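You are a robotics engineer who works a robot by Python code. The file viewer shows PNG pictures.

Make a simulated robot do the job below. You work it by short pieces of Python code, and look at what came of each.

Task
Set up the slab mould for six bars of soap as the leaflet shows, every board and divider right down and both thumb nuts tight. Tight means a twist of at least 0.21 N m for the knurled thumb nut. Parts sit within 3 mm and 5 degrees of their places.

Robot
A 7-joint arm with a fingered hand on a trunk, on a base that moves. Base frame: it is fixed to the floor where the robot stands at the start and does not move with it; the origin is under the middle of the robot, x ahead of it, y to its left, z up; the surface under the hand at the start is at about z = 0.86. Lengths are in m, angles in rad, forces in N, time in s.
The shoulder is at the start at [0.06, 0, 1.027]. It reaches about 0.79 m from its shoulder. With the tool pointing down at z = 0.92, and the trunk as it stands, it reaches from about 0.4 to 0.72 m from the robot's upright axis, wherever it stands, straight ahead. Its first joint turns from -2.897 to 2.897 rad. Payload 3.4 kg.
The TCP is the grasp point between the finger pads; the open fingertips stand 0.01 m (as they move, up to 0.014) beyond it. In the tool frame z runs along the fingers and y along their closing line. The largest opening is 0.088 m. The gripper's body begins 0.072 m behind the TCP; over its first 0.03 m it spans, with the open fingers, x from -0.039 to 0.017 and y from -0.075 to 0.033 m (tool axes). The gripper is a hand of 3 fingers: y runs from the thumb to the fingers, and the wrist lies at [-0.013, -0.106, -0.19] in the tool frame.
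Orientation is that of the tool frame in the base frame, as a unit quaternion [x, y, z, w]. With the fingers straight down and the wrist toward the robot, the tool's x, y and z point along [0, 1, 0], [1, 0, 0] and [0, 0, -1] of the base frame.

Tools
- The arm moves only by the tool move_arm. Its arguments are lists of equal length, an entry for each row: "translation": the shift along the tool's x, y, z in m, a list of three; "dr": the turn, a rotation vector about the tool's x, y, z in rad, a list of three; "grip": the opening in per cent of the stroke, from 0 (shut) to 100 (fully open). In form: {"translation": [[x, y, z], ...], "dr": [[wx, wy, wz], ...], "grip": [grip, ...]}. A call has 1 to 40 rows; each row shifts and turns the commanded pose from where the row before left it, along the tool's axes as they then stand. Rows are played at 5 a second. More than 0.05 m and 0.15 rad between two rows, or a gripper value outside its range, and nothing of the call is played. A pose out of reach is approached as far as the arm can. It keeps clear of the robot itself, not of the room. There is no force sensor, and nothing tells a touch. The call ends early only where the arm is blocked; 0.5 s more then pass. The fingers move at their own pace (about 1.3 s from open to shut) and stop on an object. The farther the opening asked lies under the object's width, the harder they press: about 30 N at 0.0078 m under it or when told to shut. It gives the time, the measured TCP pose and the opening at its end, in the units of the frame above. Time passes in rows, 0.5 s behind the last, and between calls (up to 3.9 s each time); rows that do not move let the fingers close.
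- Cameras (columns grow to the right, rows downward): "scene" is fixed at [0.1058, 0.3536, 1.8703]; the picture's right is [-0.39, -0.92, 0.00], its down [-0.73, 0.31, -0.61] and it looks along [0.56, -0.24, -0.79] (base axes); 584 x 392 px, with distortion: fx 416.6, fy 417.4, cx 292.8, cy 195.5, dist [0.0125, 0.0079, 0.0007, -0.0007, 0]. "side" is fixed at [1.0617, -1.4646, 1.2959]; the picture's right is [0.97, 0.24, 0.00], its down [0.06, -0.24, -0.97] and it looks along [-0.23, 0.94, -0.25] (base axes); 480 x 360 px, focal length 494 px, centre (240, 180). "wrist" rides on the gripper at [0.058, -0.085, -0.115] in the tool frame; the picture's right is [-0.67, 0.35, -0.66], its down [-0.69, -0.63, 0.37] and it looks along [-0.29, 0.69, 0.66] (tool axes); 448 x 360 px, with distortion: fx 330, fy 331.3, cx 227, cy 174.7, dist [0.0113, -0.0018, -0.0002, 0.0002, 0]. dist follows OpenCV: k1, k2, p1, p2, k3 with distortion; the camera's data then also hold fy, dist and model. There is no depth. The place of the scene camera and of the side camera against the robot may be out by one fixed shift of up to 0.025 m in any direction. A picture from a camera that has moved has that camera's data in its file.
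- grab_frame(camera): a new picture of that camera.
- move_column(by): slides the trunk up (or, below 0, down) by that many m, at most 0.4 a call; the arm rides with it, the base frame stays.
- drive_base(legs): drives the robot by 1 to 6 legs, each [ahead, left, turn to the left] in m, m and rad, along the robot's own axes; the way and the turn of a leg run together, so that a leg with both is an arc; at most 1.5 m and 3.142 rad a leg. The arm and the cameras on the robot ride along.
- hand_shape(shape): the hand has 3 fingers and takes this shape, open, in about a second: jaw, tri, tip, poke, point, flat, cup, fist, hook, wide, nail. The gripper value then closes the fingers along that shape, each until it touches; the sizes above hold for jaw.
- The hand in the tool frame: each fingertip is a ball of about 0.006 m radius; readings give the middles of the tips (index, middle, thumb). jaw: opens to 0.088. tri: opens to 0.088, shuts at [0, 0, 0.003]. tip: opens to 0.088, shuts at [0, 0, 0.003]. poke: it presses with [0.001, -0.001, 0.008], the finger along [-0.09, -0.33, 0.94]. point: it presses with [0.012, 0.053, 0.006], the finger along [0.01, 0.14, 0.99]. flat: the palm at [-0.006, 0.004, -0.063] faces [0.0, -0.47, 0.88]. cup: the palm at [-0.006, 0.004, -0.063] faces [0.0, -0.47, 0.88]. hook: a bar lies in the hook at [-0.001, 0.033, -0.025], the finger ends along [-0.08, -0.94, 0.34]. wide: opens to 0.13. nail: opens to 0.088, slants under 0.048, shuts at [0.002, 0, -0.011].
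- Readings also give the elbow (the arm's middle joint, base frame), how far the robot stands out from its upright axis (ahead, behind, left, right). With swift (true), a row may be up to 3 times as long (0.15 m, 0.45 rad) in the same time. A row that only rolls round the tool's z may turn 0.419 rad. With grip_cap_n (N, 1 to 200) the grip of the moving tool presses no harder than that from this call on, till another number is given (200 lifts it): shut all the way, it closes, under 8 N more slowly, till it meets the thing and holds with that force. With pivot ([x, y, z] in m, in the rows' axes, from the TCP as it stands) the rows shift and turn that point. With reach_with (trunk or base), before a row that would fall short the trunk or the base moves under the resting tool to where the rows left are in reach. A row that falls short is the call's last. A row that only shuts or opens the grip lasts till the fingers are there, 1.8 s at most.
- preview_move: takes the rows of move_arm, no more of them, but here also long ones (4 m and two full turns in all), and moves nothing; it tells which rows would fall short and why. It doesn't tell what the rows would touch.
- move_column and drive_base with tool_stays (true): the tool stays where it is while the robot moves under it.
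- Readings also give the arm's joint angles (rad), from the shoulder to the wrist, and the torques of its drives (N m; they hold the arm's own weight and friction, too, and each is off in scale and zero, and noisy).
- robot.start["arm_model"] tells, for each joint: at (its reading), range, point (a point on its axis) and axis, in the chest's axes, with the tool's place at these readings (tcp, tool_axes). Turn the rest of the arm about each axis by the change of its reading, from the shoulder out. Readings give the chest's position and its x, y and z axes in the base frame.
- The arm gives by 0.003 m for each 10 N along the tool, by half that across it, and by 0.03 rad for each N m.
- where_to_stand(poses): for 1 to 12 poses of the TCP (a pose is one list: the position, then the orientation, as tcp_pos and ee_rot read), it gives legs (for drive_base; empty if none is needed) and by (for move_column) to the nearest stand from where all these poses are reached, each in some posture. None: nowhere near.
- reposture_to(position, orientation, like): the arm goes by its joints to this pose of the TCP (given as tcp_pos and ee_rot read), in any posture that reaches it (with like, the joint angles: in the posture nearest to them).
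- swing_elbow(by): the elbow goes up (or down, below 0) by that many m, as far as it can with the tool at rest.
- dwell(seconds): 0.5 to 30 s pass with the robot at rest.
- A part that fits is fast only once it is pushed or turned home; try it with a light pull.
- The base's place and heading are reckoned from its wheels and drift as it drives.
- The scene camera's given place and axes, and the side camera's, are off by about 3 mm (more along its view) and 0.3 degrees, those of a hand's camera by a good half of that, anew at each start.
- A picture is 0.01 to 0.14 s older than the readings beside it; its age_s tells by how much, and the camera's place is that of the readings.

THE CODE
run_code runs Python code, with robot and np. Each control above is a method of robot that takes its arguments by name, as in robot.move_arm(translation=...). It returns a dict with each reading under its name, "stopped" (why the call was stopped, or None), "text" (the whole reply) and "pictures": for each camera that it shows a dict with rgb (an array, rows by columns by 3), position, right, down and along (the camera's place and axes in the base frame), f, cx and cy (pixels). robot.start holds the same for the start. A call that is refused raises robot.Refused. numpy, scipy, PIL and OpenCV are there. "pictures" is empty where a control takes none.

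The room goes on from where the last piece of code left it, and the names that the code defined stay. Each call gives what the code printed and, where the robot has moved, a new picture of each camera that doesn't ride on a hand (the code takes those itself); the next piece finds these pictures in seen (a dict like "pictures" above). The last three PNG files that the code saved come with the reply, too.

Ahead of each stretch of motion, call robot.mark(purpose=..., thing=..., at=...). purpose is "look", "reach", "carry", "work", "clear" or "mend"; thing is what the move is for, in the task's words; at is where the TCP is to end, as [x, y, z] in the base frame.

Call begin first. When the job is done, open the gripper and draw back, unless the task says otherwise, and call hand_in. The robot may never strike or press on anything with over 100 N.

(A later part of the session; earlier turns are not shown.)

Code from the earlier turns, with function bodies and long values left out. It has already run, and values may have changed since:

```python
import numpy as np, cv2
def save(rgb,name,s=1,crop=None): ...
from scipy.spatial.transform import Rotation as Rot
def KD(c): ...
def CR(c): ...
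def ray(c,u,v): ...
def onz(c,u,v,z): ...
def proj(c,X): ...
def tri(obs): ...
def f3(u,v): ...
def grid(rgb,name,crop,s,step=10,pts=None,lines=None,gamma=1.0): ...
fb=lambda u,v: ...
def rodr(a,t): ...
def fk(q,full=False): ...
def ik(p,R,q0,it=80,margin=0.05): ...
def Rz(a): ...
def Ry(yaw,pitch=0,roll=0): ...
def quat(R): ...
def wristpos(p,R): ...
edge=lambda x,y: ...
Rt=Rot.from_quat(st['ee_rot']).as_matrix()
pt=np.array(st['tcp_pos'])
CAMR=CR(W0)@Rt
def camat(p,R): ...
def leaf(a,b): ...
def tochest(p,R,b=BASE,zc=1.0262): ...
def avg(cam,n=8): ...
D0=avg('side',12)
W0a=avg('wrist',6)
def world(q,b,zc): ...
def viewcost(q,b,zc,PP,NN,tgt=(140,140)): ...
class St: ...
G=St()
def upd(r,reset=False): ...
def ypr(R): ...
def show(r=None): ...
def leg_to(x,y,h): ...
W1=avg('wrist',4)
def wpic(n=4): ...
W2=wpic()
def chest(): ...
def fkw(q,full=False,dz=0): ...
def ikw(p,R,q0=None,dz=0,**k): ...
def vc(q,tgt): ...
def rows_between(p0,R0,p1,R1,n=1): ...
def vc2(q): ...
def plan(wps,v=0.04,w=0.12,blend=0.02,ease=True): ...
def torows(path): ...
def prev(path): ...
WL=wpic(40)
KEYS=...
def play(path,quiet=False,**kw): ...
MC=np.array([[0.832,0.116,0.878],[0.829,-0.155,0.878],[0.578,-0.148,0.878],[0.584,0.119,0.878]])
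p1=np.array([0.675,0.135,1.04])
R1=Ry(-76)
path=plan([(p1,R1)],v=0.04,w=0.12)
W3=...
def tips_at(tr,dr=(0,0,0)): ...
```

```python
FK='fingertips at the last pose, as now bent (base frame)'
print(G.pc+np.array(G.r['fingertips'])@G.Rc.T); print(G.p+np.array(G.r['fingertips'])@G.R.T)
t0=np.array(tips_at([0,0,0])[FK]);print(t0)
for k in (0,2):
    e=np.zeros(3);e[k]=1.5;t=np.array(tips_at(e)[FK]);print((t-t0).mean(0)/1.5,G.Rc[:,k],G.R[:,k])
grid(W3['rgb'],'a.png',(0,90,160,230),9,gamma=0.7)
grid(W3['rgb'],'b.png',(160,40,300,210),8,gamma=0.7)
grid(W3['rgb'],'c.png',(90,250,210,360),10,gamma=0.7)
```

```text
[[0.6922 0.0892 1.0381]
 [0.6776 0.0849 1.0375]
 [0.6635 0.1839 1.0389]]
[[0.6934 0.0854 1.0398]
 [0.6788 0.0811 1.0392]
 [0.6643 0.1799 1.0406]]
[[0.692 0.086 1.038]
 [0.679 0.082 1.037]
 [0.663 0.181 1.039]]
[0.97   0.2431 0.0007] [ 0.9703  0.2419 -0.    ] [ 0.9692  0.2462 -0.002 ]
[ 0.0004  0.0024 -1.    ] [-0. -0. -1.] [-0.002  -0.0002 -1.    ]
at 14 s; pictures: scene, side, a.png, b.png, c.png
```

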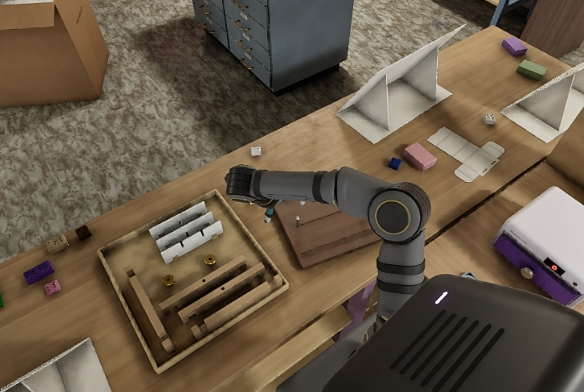

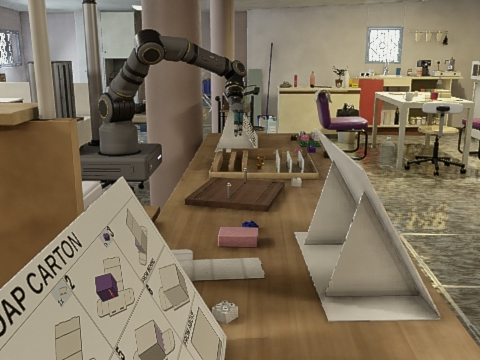

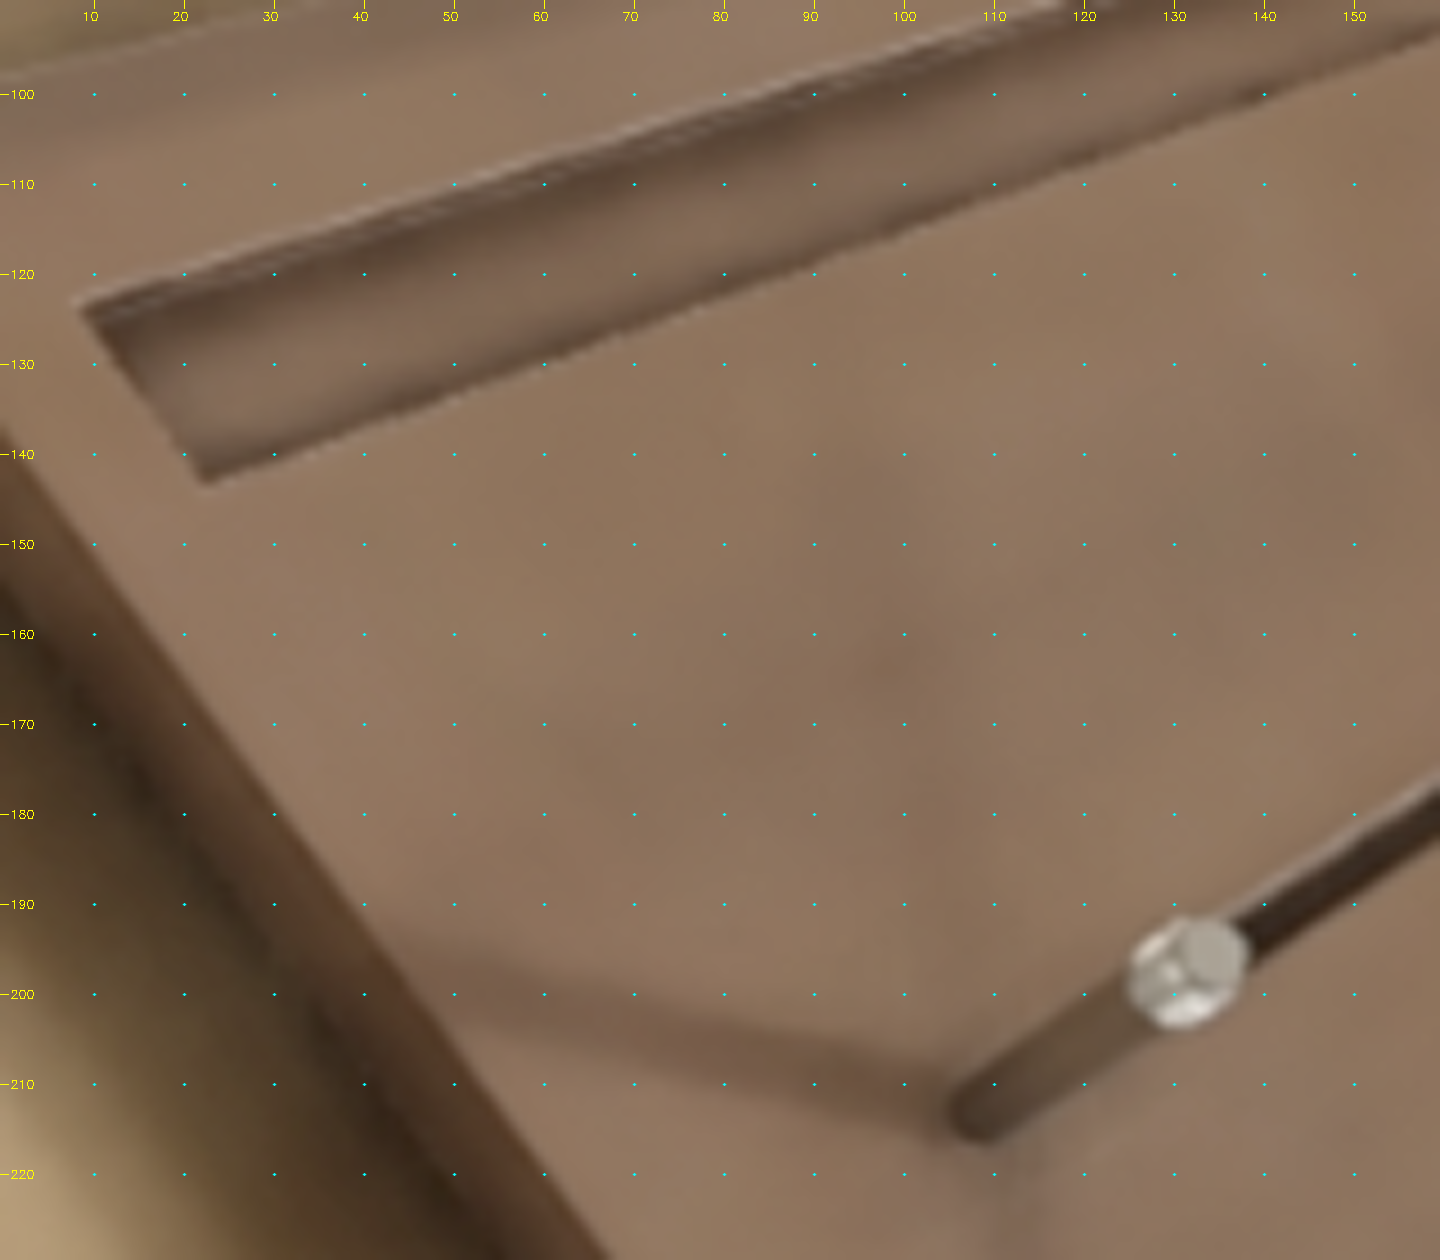

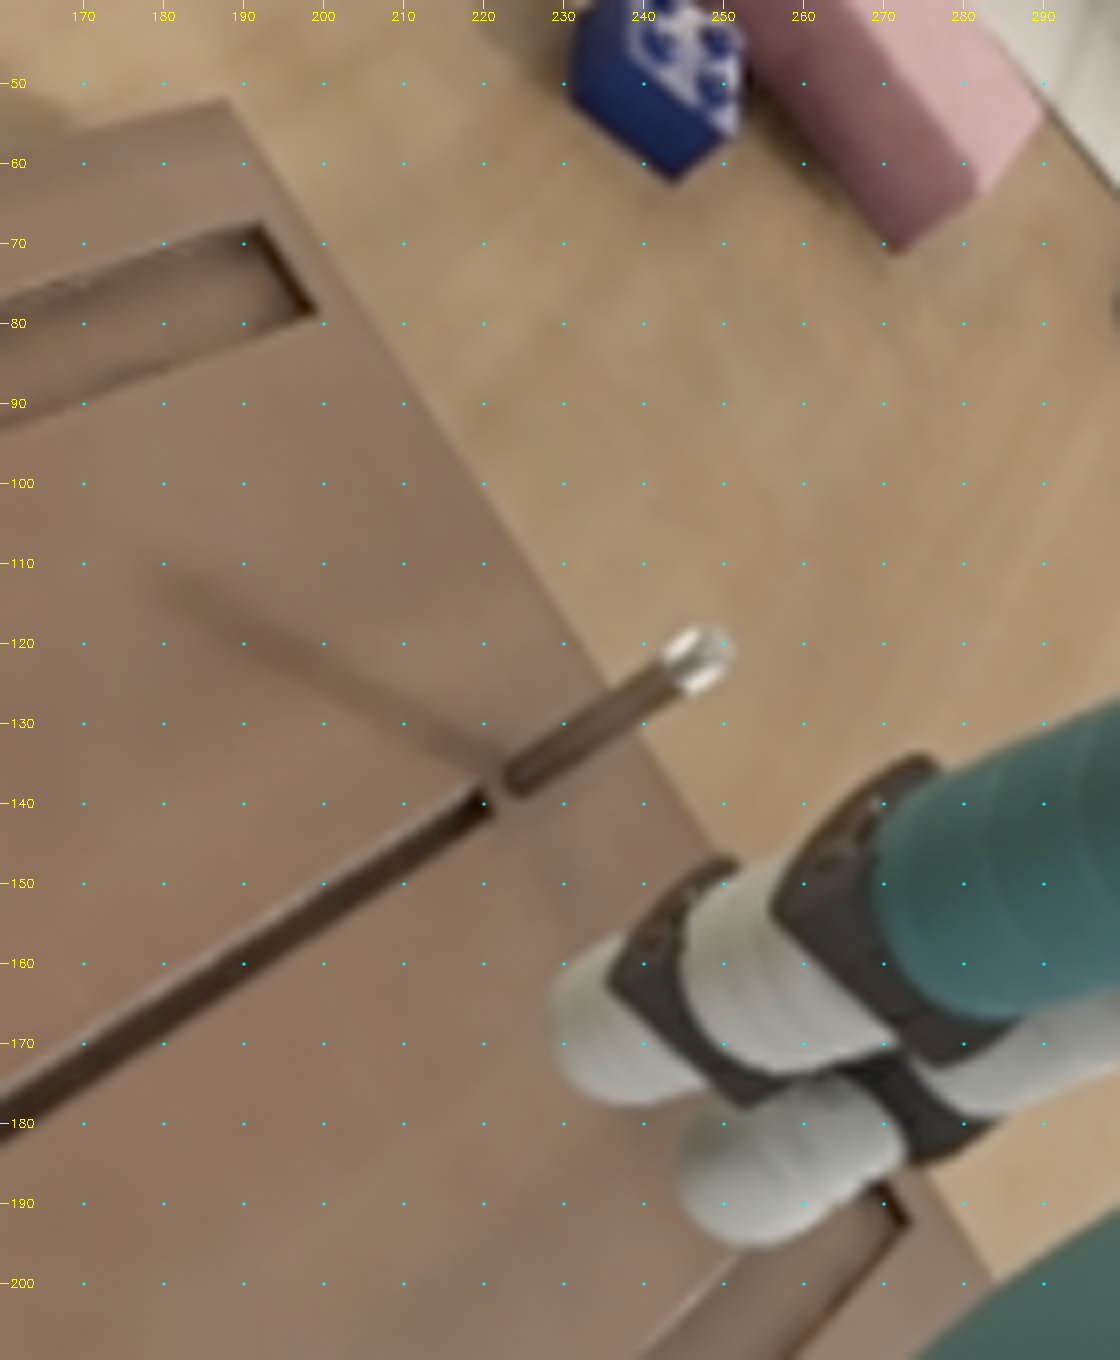

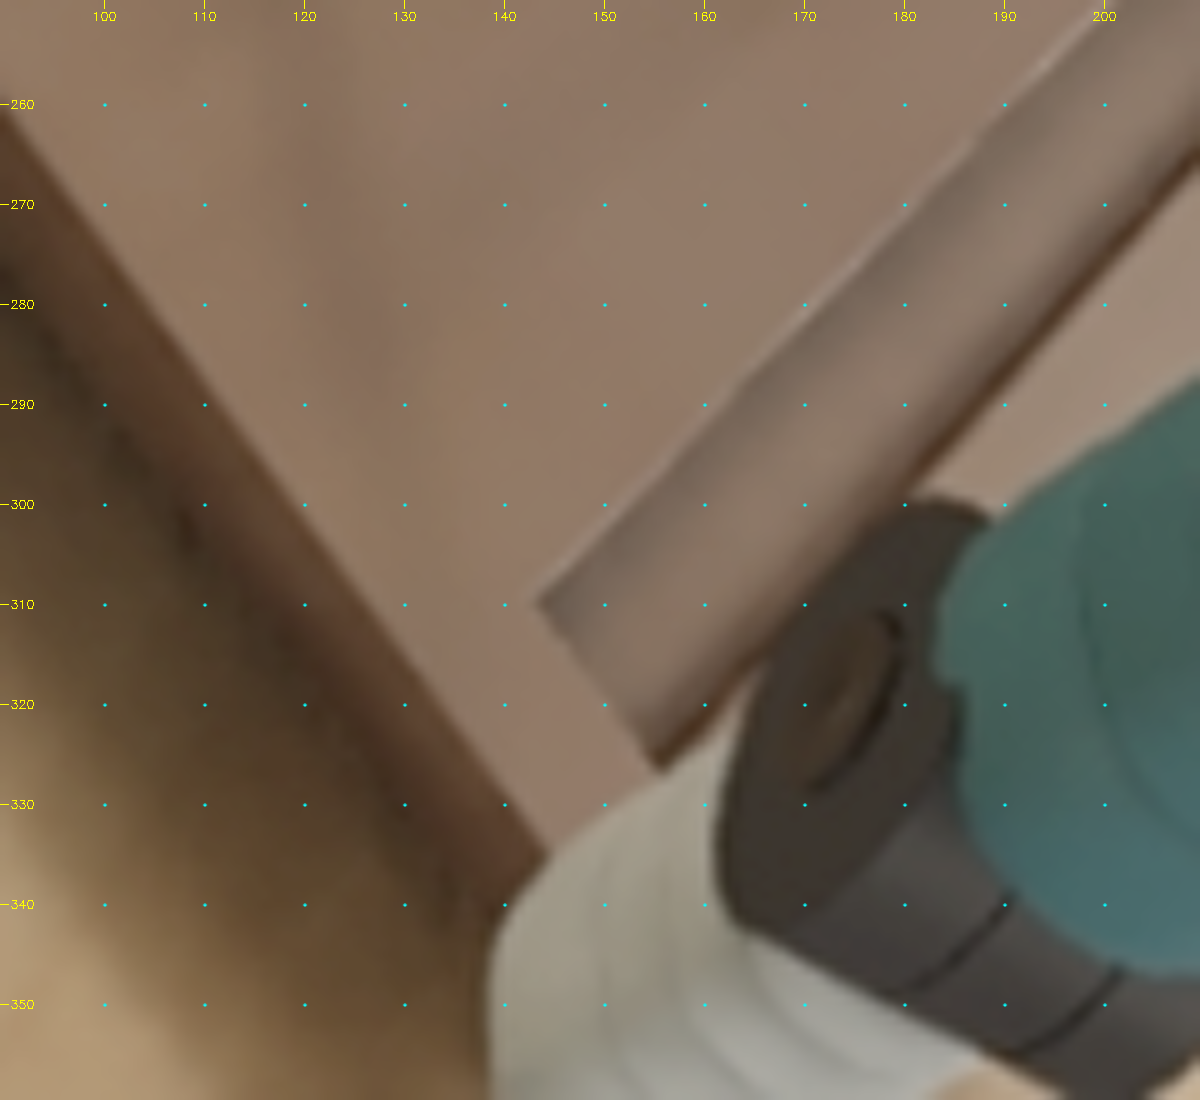

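```python
def sync():
    ft=np.array(G.r['fingertips']);ds=[[0.0003,0.0007,0.0002],[1.5,0,0],[-1.4997,0.0003,0],[0,1.5,0.0004],[0,-1.4994,0],[0,0.0005,1.4993],[0.0004,0,-1.5]]
    A=np.concatenate([ft+d for d in ds]);B=np.concatenate([np.array(tips_at(d)[FK]) for d in ds])
    Rr,_=Rot.align_vectors(B-B.mean(0),A-A.mean(0));R=Rr.as_matrix();p=B.mean(0)-R@A.mean(0)
    print('sync d',(p-G.pc)*1000,np.degrees(Rot.from_matrix(R@G.Rc.T).as_rotvec()));G.pc,G.Rc=p,R
sync();show()
pk=dict(fo1=(7.8,123.0),fi1=(22.2,143.7),fo2=(192.3,67),fi2=(199.4,79),ni1=(142.7,309.3),no1=(155.6,327.2),no2=(273.6,192.3),c=(188,52),s1=(108.6,212.6),s2=(224.8,136.8),sl=(220.3,139.3))
for k,v in pk.items(): print(k,onz(W3,*v,0.878))
for k,v in dict(t1=(134.2,195.8),t2=(249,120.2)).items(): print(k,[onz(W3,*v,z) for z in (0.92,0.93,0.94)])
W0=dict(W0a);W0['pose']=(pt,Rt)
grid(W1['rgb'],'a.png',(0,40,270,290),6,gamma=0.8)
grid(W2['rgb'],'b.png',(20,140,290,360),6,gamma=0.8)
S2=avg('scene',10);grid(S2['rgb'],'c.png',(110,190,295,365),9,gamma=0.8)
```

```text
sync d [ 0.3813 -2.756  -0.479 ] [ 0.1306 -0.0183  0.0603]
t 13.6 stop None tcp [0.676  0.1311 1.0417] err mm [ 0.6187 -1.144   2.179 ] ZYX [-75.75     0.0142  -0.1137] roterr deg [-0.1447  0.1318  0.1898] gap 0.0878
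  q [ 0.791  0.658  1.204  1.735 -1.19   1.593  2.218] tau [-0.28, -6.93, 2.77, -4.44, -0.21, 0.32, 0.05] chest [0.195, 0.08, 1.1156] elbow [0.4141, 0.0287, 1.3139]
fo1 [0.8179 0.0996 0.878 ]
fi1 [0.7981 0.1005 0.878 ]
fo2 [ 0.8121 -0.152   0.878 ]
fi2 [ 0.7933 -0.1502  0.878 ]
ni1 [0.6282 0.1039 0.878 ]
no1 [0.6087 0.1044 0.878 ]
no2 [ 0.6036 -0.1464  0.878 ]
c [ 0.8339 -0.1633  0.878 ]
s1 [0.7128 0.076  0.878 ]
s2 [ 0.7084 -0.1249  0.878 ]
sl [ 0.7091 -0.114   0.878 ]
t1 [array([0.7122, 0.072 , 0.92  ]), array([0.7121, 0.0786, 0.93  ]), array([0.7121, 0.0853, 0.94  ])]
t2 [array([ 0.7084, -0.1324,  0.92  ]), array([ 0.7085, -0.1172,  0.93  ]), array([ 0.7087, -0.1019,  0.94  ])]
at 14 s; pictures: scene, side, a.png, b.png, c.png
```

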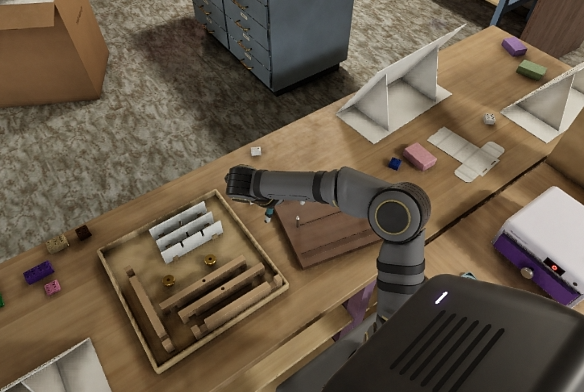

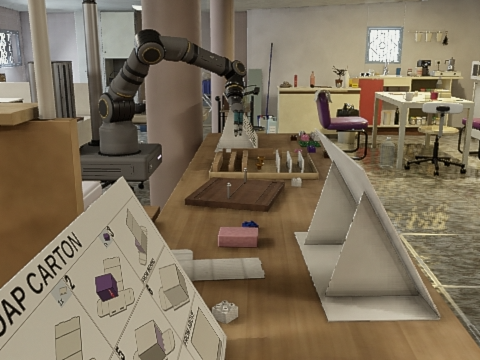

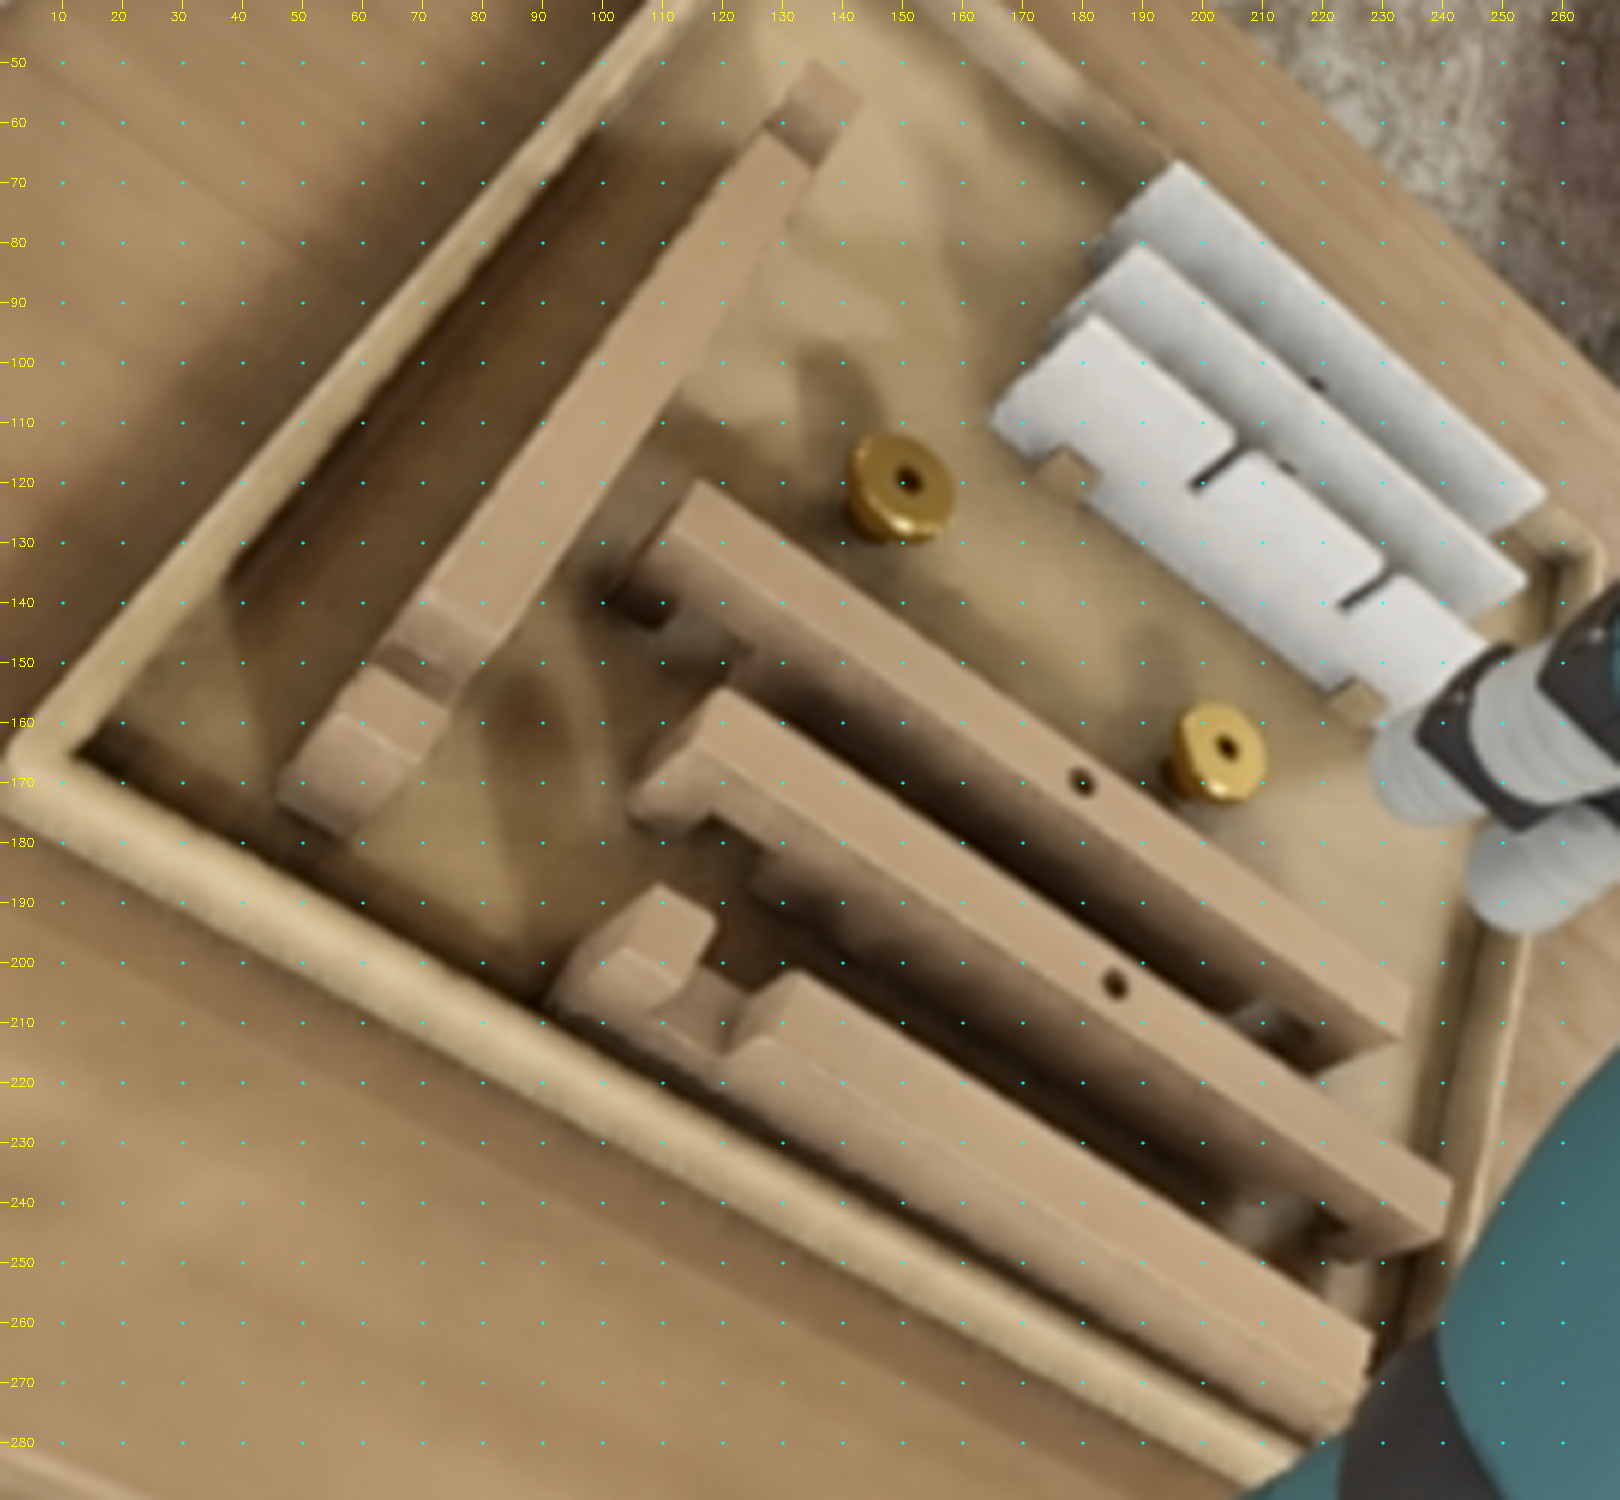

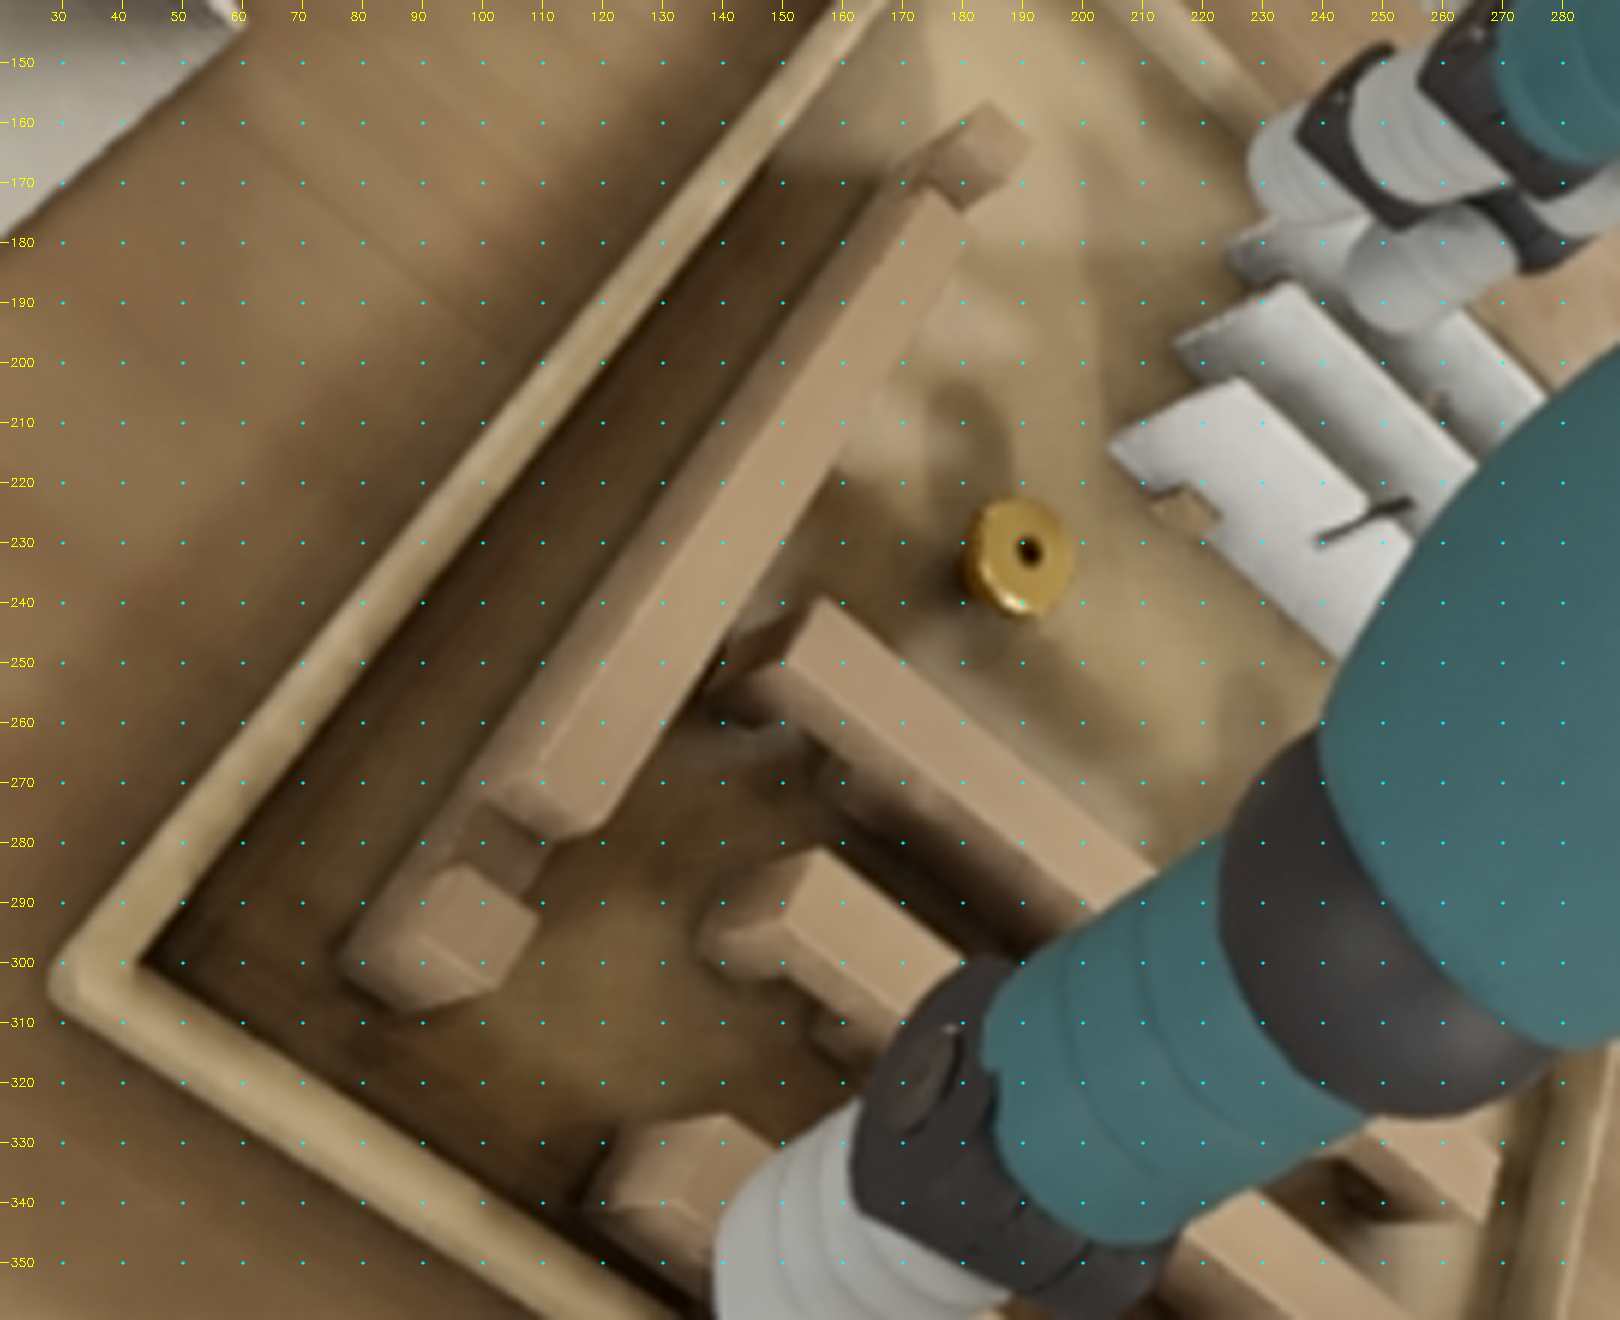

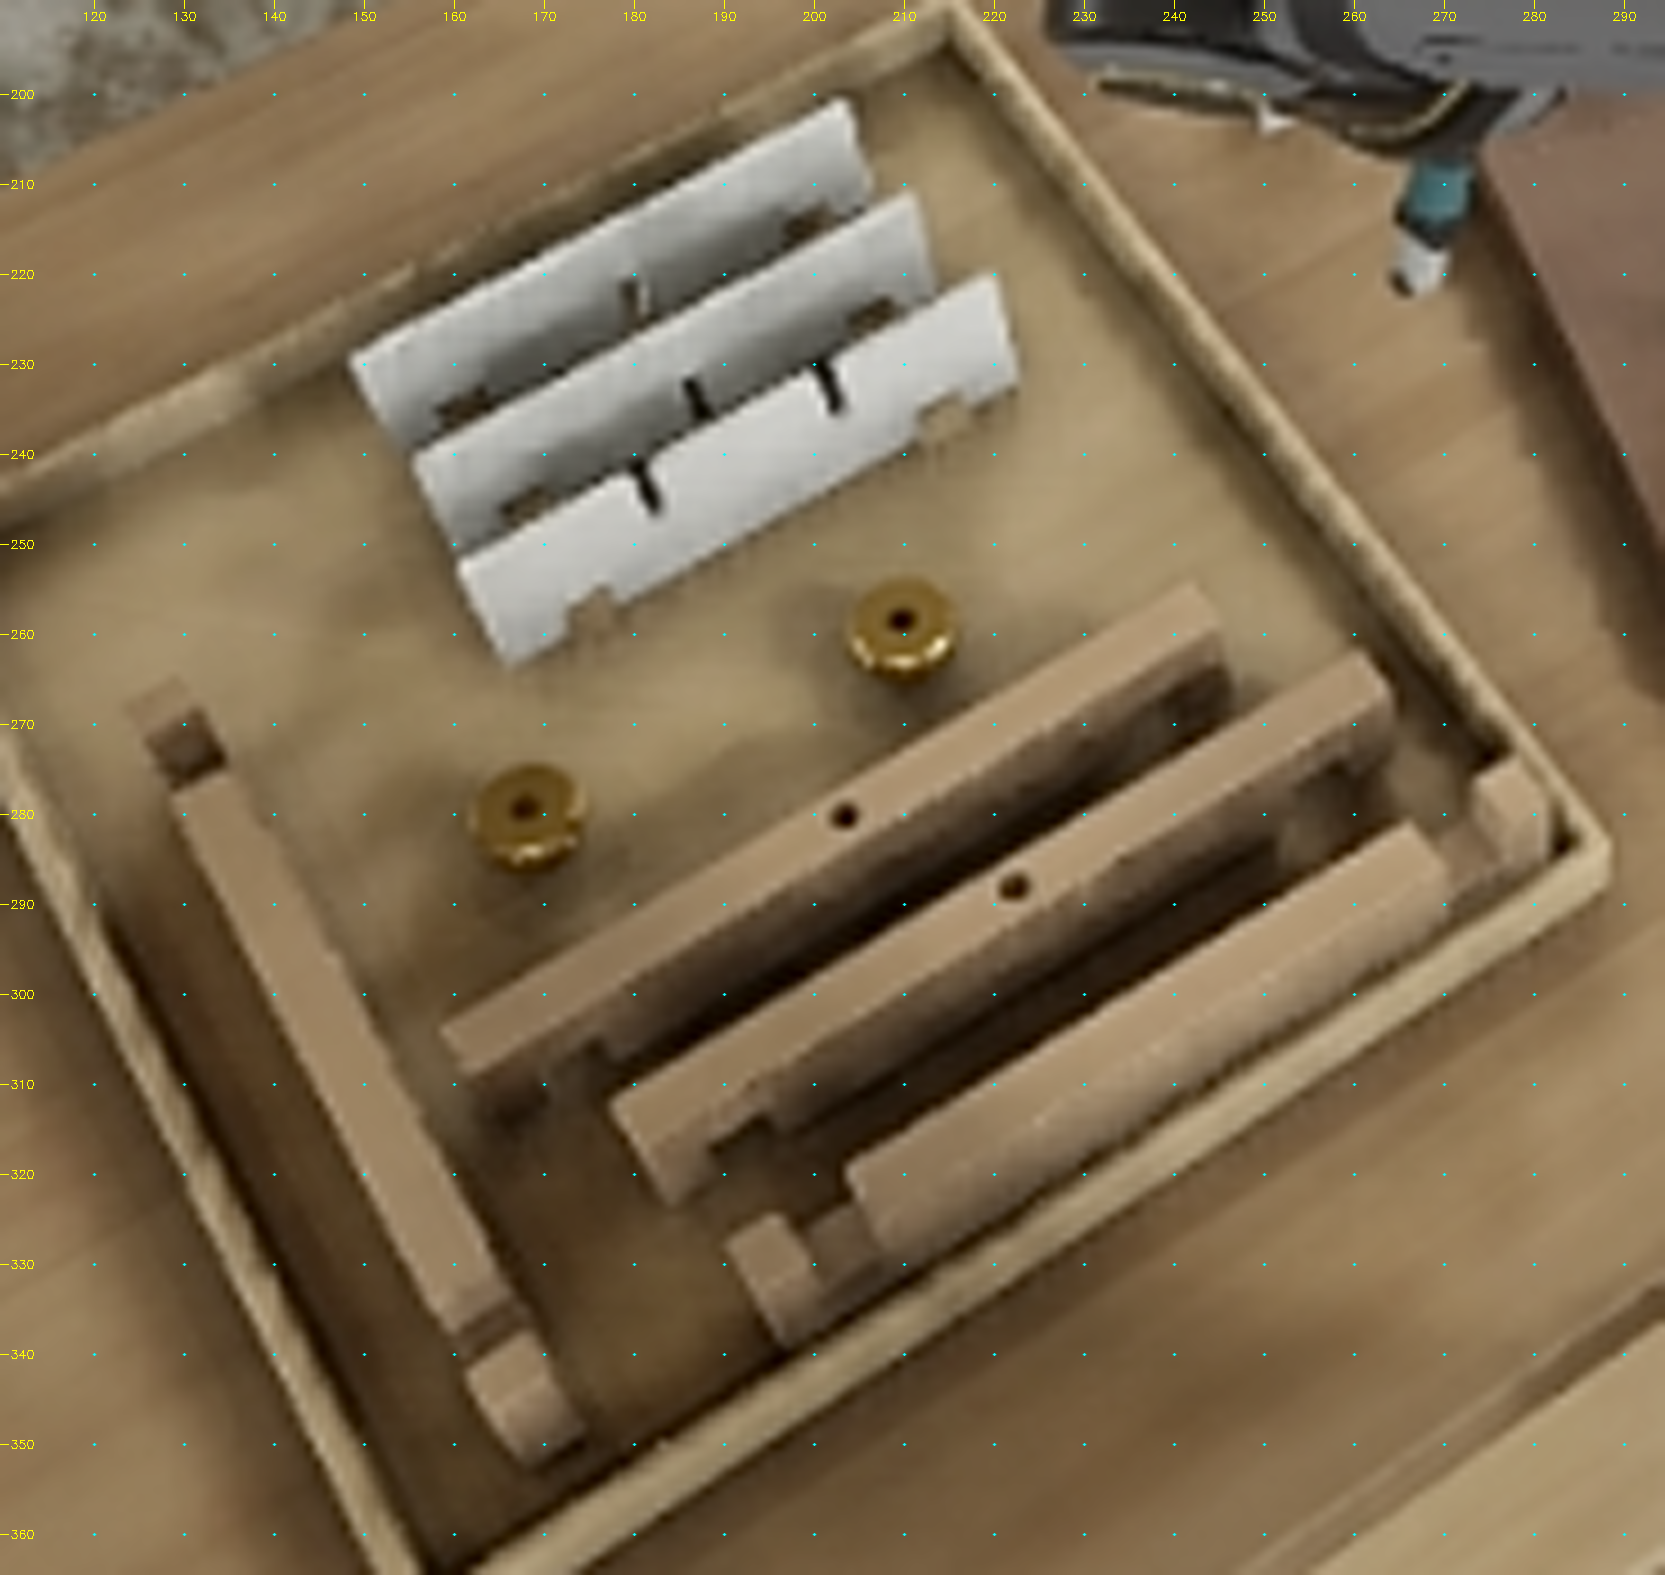

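```python
for c in (W0,W1,W2,WL,W3):
    p,R=c['pose'];print(R.T@(c['position']-p),np.degrees(Rot.from_matrix((CR(c)@R).T@CAMR).as_rotvec()))
print(robot.grab_frame(camera='wrist')['pictures']['wrist']['position'],W3['position'])
```

```text
[ 0.0588 -0.0846 -0.1128] [-0.  0.  0.]
[ 0.06   -0.0842 -0.1152] [ 0.055 -0.109 -0.035]
[ 0.0577 -0.0837 -0.1148] [ 0.0145 -0.0694  0.1391]
[ 0.0584 -0.0872 -0.1148] [ 0.0909 -0.0498  0.1151]
[ 0.0584 -0.0855 -0.1147] [-0.007   0.057   0.0255]
[0.7118 0.2284 1.1563] [0.7118 0.2284 1.1563]
at 14 s; pictures: none, as the robot has not moved
```

```python
CAMP=np.array([0.0583,-0.0852,-0.1147])
CAMR=Rot.from_matrix(np.array([CR(c)@c['pose'][1] for c in (W0,W1,W2,WL,W3)])).mean().as_matrix()
X={};PR={}
def par(n,v,s):
    X[n]=np.atleast_1d(np.array(v,float));PR[n]=(X[n].copy(),np.broadcast_to(np.array(s,float),X[n].shape).copy())
d2r=np.pi/180
par('he',np.zeros(6),[0.0018]*3+[0.18*d2r]*3)
par('scene',np.zeros(6),[0.015]*3+[0.4*d2r]*3);par('side',np.zeros(6),[0.015]*3+[0.4*d2r]*3)
par('drift',np.zeros(3),[0.006,0.006,0.6*d2r])
CAM={}
def addcam(n,c,kind='wrist',drift=False):
    CAM[n]=dict(c=c,kind=kind,drift=drift)
    if kind=='wrist':
        p,R=c['pose'];Rc=CR(c).T@CAMR;u,_,v=np.linalg.svd(Rc);Rc=u@v
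        Rm=Rot.from_matrix(np.array([R,Rc,Rc])).mean().as_matrix();pm=(p+c['position']-Rm@CAMP)/2
        CAM[n]['tool']=(pm,Rm);par('p_'+n,np.zeros(6),[0.0008]*3+[0.08*d2r]*3)
def rv(w):
    t=np.linalg.norm(w);return np.eye(3) if t<1e-12 else rodr(w/t,t)
def rz(a): c,s=np.cos(a),np.sin(a);return np.array([[c,-s,0],[s,c,0],[0,0,1]])
def toolpose(n,X=X):
    p,R=CAM[n]['tool'];e=X['p_'+n];p=p+e[:3];R=rv(e[3:])@R
    if CAM[n]['drift']:
        d=X['drift'];Z=rz(d[2]);o=np.array([0.2,0.08,0]);p=Z@(p-o)+o+[d[0],d[1],0];R=Z@R
    return p,R
def campose(n,X=X):
    k=CAM[n]
    if k['kind']=='wrist':
        p,R=toolpose(n,X);h=X['he'];return p+R@(CAMP+h[:3]),CAMR@rv(h[3:]).T@R.T
    e=X[k['kind']];return k['c']['position']+e[:3],CR(k['c'])@rv(e[3:]).T
def cam(n):
    c=dict(CAM[n]['c']);c['position'],M=campose(n);c['right'],c['down'],c['along']=M;return c
def pj(c,o,M,Pw):
    Y=(Pw-o)@M.T;x=Y[:,0]/Y[:,2];y=Y[:,1]/Y[:,2]
    if 'dist' in c:
        k1,k2,p1,p2,_=c['dist'];r2=x*x+y*y;f=1+k1*r2+k2*r2*r2
        x,y=x*f+2*p1*x*y+p2*(r2+2*x*x),y*f+p1*(r2+2*y*y)+2*p2*x*y
    return np.c_[c['f']*x+c['cx'],c.get('fy',c['f'])*y+c['cy']]
def objpose(o,n=None,X=X):
    v=X[o]
    if o.startswith('h_'):   # held: pose in the tool frame; object z up = -tool z
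        p,R=toolpose(n,X);return p+R@v[:3],R@rv(v[3:6])@np.diag([1.,-1,-1])
    if len(v)==3: return v,np.eye(3)
    if len(v)==4: return v[:3],rz(v[3])
    return v[:3],rz(v[3])@rv(np.array([v[4],v[5],0]))
class Dm(dict):
    __getattr__=dict.__getitem__
DIM=dict(Ls=(0.247,0.01),Ts=(0.018,0.003),Hs=(0.04,0.006),Ns=(0.1,0.005),Wn=(0.022,0.004),Dn=(0.02,0.004),Le=(0.235,0.01),Te=(0.016,0.003),He=(0.036,0.006),Ng=(0.094,0.005),Wg=(0.02,0.003),Lg=(0.25,0.01),Hst=(0.05,0.01),
 Ld=(0.18,0.01),Lc=(0.17,0.01),Hd=(0.04,0.008),Hc=(0.04,0.008),Td=(0.003,0.0005),Bx=(0.27,0.01),By=(0.25,0.01),Lsl=(0.18,0.01),Wsl=(0.005,0.002),Nd=(0.03,0.004),Wm=(0.022,0.004),Dm=(0.018,0.004))
for k,(v,s) in DIM.items(): par(k,v,s)
def dims(X=X): return Dm({k:X[k][0] for k in DIM})
for o,v in dict(A=[0.54,0.31,0.905,102],B=[0.63,0.52,0.905,12],E2=[0.59,0.33,0.9,102],E1=[0.63,0.37,0.9,102],D1=[0.77,0.36,0.91,102],D2=[0.81,0.37,0.91,102],D3=[0.86,0.38,0.91,102],M=[0.71,-0.024,0.878,88.7]).items(): par(o,v[:3]+[v[3]*d2r],[0.05]*3+[0.1])
par('N1',[0.68,0.45,0.885],0.05);par('N2',[0.70,0.33,0.885],0.05)
for n,c,dr_ in (('W0',W0,True),('W1',W1,True),('W2',W2,False),('W3',W3,False)): addcam(n,c,drift=dr_)
addcam('S',S2,'scene');addcam('D',D0,'side')
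OBS=[]  # (cam,obj,expr,uv,sigma,normal or None)
def ob(n,o,lst,s=0.6):
    for e,uv in lst: OBS.append((n,o,compile('('+e+')','','eval'),np.array(uv,float),s,e))
def sb(x,y): return {'e':'Ls/2','o':'(Ns+Wn/2)','i':'(Ns-Wn/2)'}[x[1]].join([x[0],''])+','+y+'Ts/2,0'
ob('W1','A',[(sb('+e','-'),(109.3,186.7)),(sb('+e','+'),(103.5,197.8)),(sb('+o','-'),(119.2,192.5)),(sb('+i','-'),(132.5,201.3)),(sb('+i','+'),(126.7,212.5)),(sb('-i','-'),(228.5,262))])
ob('W0','A',[(sb('+e','-'),(142,160)),(sb('+e','+'),(135.8,170.5)),(sb('+o','-'),(153,167.5)),(sb('+i','-'),(167.7,177.3))])
ob('S','A',[(sb('+e','-'),(190,327.7)),(sb('+o','-'),(196,324.3)),(sb('+i','-'),(203.5,319)),(sb('-i','-'),(266,280.7)),(sb('-o','-'),(273.3,276.3)),(sb('-e','-'),(278,273.5))])
ob('W1','B',[(sb('+e','+'),(135.2,49.7)),(sb('+e','-'),(143.5,56)),(sb('+i','+'),(127.3,61.5)),(sb('+i','-'),(135.3,68)),(sb('-i','+'),(70.5,138)),(sb('-i','-'),(82.5,147)),(sb('-o','+'),(62,150.7)),(sb('-o','-'),(74,158.3)),(sb('-e','+'),(56,158.7)),(sb('-e','-'),(68.7,167))])
ob('W2','B',[(sb('+e','+'),(184.3,156.3)),(sb('+e','-'),(192,163)),(sb('+i','+'),(174,171.3)),(sb('+i','-'),(182.5,179)),(sb('-i','+'),(109,268)),(sb('-i','-'),(120.5,277.3)),(sb('-o','+'),(97.5,283.5)),(sb('-o','-'),(109.5,292.3)),(sb('-e','+'),(90,295.3)),(sb('-e','-'),(102.5,304))])
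ob('W0','B',[(sb('+e','+'),(162.5,12)),(sb('+e','-'),(171.7,19.5)),(sb('-i','+'),(98,101.5)),(sb('-i','-'),(111.5,111.5)),(sb('-o','+'),(88.5,114.5)),(sb('-o','-'),(102.5,124)),(sb('-e','+'),(82,123)),(sb('-e','-'),(96.5,133))])
ob('S','B',[(sb('+e','+'),(123.7,268)),(sb('+e','-'),(129,265)),(sb('+i','+'),(128.7,278)),(sb('+i','-'),(134.5,275)),(sb('-o','+'),(161.3,341.5)),(sb('-o','-'),(167.7,337.5))])
lf,ln,rf,rn,ho='Le/2,-Te/2,0','Le/2,Te/2,0','-Le/2,-Te/2,0','-Le/2,Te/2,0','0,0,0'
ob('W1','E2',[(lf,(120,154)),(ln,(114.7,163.5)),(rf,(242,237)),(rn,(239.8,246.5))]);ob('W1','E2',[(ho,(185.6,203.7))],0.3)
ob('W0','E2',[(lf,(151.8,124)),(ln,(146.5,133))]);ob('W0','E2',[(ho,(222.6,183))],0.3)
ob('W2','E2',[(lf,(156,280.7)),(ln,(149.5,292.5))])
ob('S','E2',[(lf,(177.3,312.3)),(rf,(261,261.7)),(rn,(264,266.3))]);ob('S','E2',[(ho,(222.2,288.1))],0.3)
ob('W1','E1',[(lf,(116,119.3)),(ln,(110.7,128.3)),(rf,(235,204.5)),(rn,(233,213))]);ob('W1','E1',[(ho,(180,169.8))],0.3)
ob('W0','E1',[(lf,(145.2,85.8)),(ln,(140,94))]);ob('W0','E1',[(ho,(214.8,145.6))],0.3)
ob('W2','E1',[(lf,(157,239.2)),(ln,(150.5,250.5)),(rf,(269.7,332.3)),(rn,(266.7,343.5))])
ob('S','E1',[(lf,(158.3,304)),(ln,(161,309.3)),(rf,(242,254.3))]);ob('S','E1',[(ho,(203.4,280.2))],0.3)
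ob('W1','D1',[('Ld/2,-Td/2,0',(181.7,92.3)),('Ld/2,Td/2,-Hd',(164.5,110))]);ob('W0','D1',[('Ld/2,-Td/2,0',(212.5,61)),('Ld/2,Td/2,-Hd',(191.5,82))]);ob('W2','D1',[('Ld/2,-Td/2,0',(225.8,202.7)),('Ld/2,Td/2,-Hd',(204.3,214.5))])
ob('S','D1',[('Ld/2,-Td/2,0',(160.5,252.5)),('-Ld/2,-Td/2,0',(220,220)),('Ld/2,Td/2,-Hd',(166,263.5)),('-Ld/2,Td/2,-Hd',(222.7,232))])
lt,rt='Lc/2,-Td/2,0','-Lc/2,-Td/2,0'
ob('W1','D2',[(lt,(189.5,80.3)),(rt,(254,135.8))]);ob('W1','D3',[(lt,(196,66.5)),(rt,(257.3,121.5))])
ob('W0','D2',[(lt,(220,49)),(rt,(288,114))]);ob('W0','D3',[(lt,(225.6,35.4)),(rt,(289.6,99))]);ob('W2','D2',[(lt,(235,186.5))])
ob('S','D2',[(lt,(155.3,240.7)),(rt,(211,211))]);ob('S','D3',[(lt,(148.3,229.3)),(rt,(203.5,200.3))])
for n,uv in dict(W0=(180.7,90.3),W1=(151.2,119.6),W2=(191.2,231.6),S=(167.8,279.3)).items(): ob(n,'N1',[(ho,uv)],0.3)
for n,uv in dict(W0=(237.3,142.2),W1=(204.2,164.2),S=(209.7,258.5)).items(): ob(n,'N2',[(ho,uv)],0.3)
# mould frame: x to the left (+y of the base frame), y toward the robot
fo1,fi1,fo2,fi2='Lg/2,-Ng-Wg/2,0','Lg/2,-Ng+Wg/2,0','-Lg/2,-Ng-Wg/2,0','-Lg/2,-Ng+Wg/2,0'
ni1,no1,ni2,no2='Lg/2,Ng-Wg/2,0','Lg/2,Ng+Wg/2,0','-Lg/2,Ng-Wg/2,0','-Lg/2,Ng+Wg/2,0'
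st1,st2,sb1,sb2='Ns,0,Hst','-Ns,0,Hst','Ns,0,0','-Ns,0,0'
ob('W3','M',[(fo1,pk['fo1']),(fi1,pk['fi1']),(fo2,pk['fo2']),(fi2,pk['fi2']),(ni1,pk['ni1']),(no1,pk['no1']),(no2,pk['no2']),('-Bx/2,-By/2,0',pk['c']),(sb1,pk['s1']),(sb2,pk['s2']),('-Lsl/2,0,0',pk['sl']),(st1,(134.2,195.8)),(st2,(249,120.2))])
ob('S','M',[(fo1,(276.7,202.2)),(fo2,(350.8,178.1)),(fi2,(352.8,182.6)),(ni1,(300.8,253.1)),(ni2,(380.4,224.3)),(no2,(383.6,229.6)),(st1,(297.3,216.4)),(st2,(360.6,195.4)),(sb1,(297.1,226.4)),(sb2,(358.8,205.2)),('Bx/2,-By/2,0',(270.2,198.6)),('-Bx/2,-By/2,0',(350.1,172.1)),('-Bx/2,By/2,0',(390.8,234.3)),('Bx/2,By/2,0',(302.7,267.3))])
ob('D','M',[(st1,(244.9,167.8)),(st2,(228.3,182.7)),(sb1,(244.6,182.7)),(sb2,(227.9,197))],0.8)
EXTRA=[lambda X:[(X['A'][2]-X['B'][2])/2e-4,(X['E1'][2]-X['E2'][2])/2e-4,(X['N1'][2]-X['N2'][2])/2e-4,(X['D2'][2]-X['D3'][2])/2e-4]]
EDG=[]  # (cam,obj,exprA,exprB,t array,uv array,normal,sigma)
def resid(X,obs,edg):
    d=dims(X);cp={};op={};out=[]
    def get(n,o):
        if n not in cp: cp[n]=campose(n,X)
        k=(o,n) if o.startswith('h_') else o
        if k not in op: op[k]=objpose(o,n,X)
        return cp[n],op[k]
    grp={}
    for n,o,e,uv,s,_ in obs: grp.setdefault((n,o),[]).append((eval(e,{},d),uv,s))
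    for (n,o),l in grp.items():
        (c0,M),(p,R)=get(n,o);Pw=np.array([a for a,_,_ in l],float)@R.T+p
        out.append(((pj(CAM[n]['c'],c0,M,Pw)-np.array([b for _,b,_ in l]))/np.array([[s] for _,_,s in l])).ravel())
    for n,o,ea,eb,t,uv,nr,s in edg:
        (c0,M),(p,R)=get(n,o);a=np.array(eval(ea,{},d),float);b=np.array(eval(eb,{},d),float)
        out.append((pj(CAM[n]['c'],c0,M,(a+np.outer(t,b-a))@R.T+p)-uv)@nr/s)
    return np.concatenate(out) if out else np.zeros(0)
def solve(free=None,cams=None,verbose=True):
    keys=list(X) if free is None else free
    obs=[o for o in OBS if cams is None or o[0] in cams];edg=[o for o in EDG if cams is None or o[0] in cams]
    sz=np.cumsum([0]+[len(X[k]) for k in keys]);x0=np.concatenate([X[k] for k in keys]);pm=np.concatenate([PR[k][0] for k in keys]);ps=np.concatenate([PR[k][1] for k in keys])
    def un(x):
        Y=dict(X)
        for k,a,b in zip(keys,sz[:-1],sz[1:]): Y[k]=x[a:b]
        return Y
    def f(x):
        Y=un(x);r=resid(Y,obs,edg);r=np.sign(r)*np.sqrt(2*2.25*(np.sqrt(1+r*r/2.25)-1))
        return np.concatenate([r,(x-pm)/ps]+[np.array(e(Y)) for e in EXTRA])
    x=x0.copy()
    for it in range(8):
        r=f(x);J=np.array([(f(x+np.eye(len(x))[i]*1e-6)-r)/1e-6 for i in range(len(x))]).T
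        dx=-np.linalg.solve(J.T@J,J.T@r);x=x+dx
        if np.abs(dx).max()<3e-5:break
    sd=np.sqrt(np.diag(np.linalg.inv(J.T@J)))
    global SD;SD={}
    for k,a,b in zip(keys,sz[:-1],sz[1:]): X[k]=x[a:b].copy();SD[k]=sd[a:b]
    r=resid(X,obs,edg)
    if verbose: print('rms',np.sqrt(np.mean(r**2)).round(2),'n',len(r),'it',it)
def rep(keys):
    for k in keys:
        v=X[k].copy();s=SD.get(k,v*0).copy();m=np.array([1000.]*3+[1/d2r]*3)[:len(v)]
        if k=='drift':m[2]=1/d2r
        print(k,np.round(v*m,2).tolist(),'±',np.round(s*m,2).tolist())
solve();rep(list(X))
```

```text
rms 0.53 n 282 it 7
he [-0.01, 0.91, 0.07, 0.02, -0.07, -0.06] ± [1.53, 1.28, 1.77, 0.12, 0.11, 0.15]
scene [7.19, -5.17, -2.96, 0.11, -0.17, -0.13] ± [4.44, 4.63, 5.13, 0.21, 0.25, 0.18]
side [7.92, 0.36, -0.56, 0.13, -0.07, -0.06] ± [8.91, 13.64, 9.11, 0.31, 0.39, 0.31]
drift [0.88, 1.67, 0.06] ± [1.55, 1.48, 0.14]
Ls [243.81] ± [1.51]
Ts [16.37] ± [0.28]
Hs [40.0] ± [6.0]
Ns [97.47] ± [0.58]
Wn [20.79] ± [0.39]
Dn [20.0] ± [4.0]
Le [235.33] ± [1.47]
Te [17.11] ± [0.45]
He [36.0] ± [6.0]
Ng [92.69] ± [0.65]
Wg [18.96] ± [0.44]
Lg [245.67] ± [1.59]
Hst [47.09] ± [0.72]
Ld [174.88] ± [1.66]
Lc [167.15] ± [1.32]
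Hd [53.92] ± [1.18]
Hc [40.0] ± [8.0]
Td [3.15] ± [0.49]
Bx [267.54] ± [2.09]
By [247.1] ± [1.91]
Lsl [176.95] ± [2.78]
Wsl [5.0] ± [2.0]
Nd [30.0] ± [4.0]
Wm [22.0] ± [4.0]
Dm [18.0] ± [4.0]
A [552.09, 307.17, 912.57, 101.17] ± [1.63, 1.32, 2.96, 0.27]
B [638.48, 512.19, 912.57, 12.09] ± [2.06, 1.66, 2.95, 0.19]
E2 [602.96, 330.4, 908.98, 101.49] ± [1.89, 1.34, 3.03, 0.25]
E1 [642.43, 367.53, 908.98, 102.27] ± [2.11, 1.38, 3.03, 0.23]
D1 [772.51, 361.62, 923.05, 101.89] ± [3.12, 1.64, 3.38, 0.59]
D2 [816.36, 370.69, 919.72, 102.11] ± [3.39, 1.7, 3.34, 0.53]
D3 [859.32, 380.04, 919.71, 102.29] ± [3.69, 1.81, 3.34, 0.6]
M [710.25, -19.14, 884.12, 88.87] ± [1.81, 2.02, 2.77, 0.18]
N1 [691.4, 450.39, 891.38] ± [2.46, 1.57, 3.21]
N2 [707.15, 334.91, 891.38] ± [2.51, 1.5, 3.22]
p_W0 [-0.63, 0.32, -0.35, 0.01, 0.01, 0.08] ± [0.64, 0.62, 0.67, 0.07, 0.07, 0.07]
p_W1 [0.64, -0.29, -0.07, 0.0, 0.03, -0.08] ± [0.64, 0.62, 0.65, 0.07, 0.07, 0.07]
p_W2 [0.04, 0.13, 0.42, -0.0, -0.03, 0.01] ± [0.78, 0.78, 0.68, 0.08, 0.07, 0.08]
p_W3 [-0.11, -0.13, -0.0, -0.0, 0.01, -0.0] ± [0.78, 0.78, 0.79, 0.08, 0.08, 0.08]
at 14 s; pictures: none, as the robot has not moved
```

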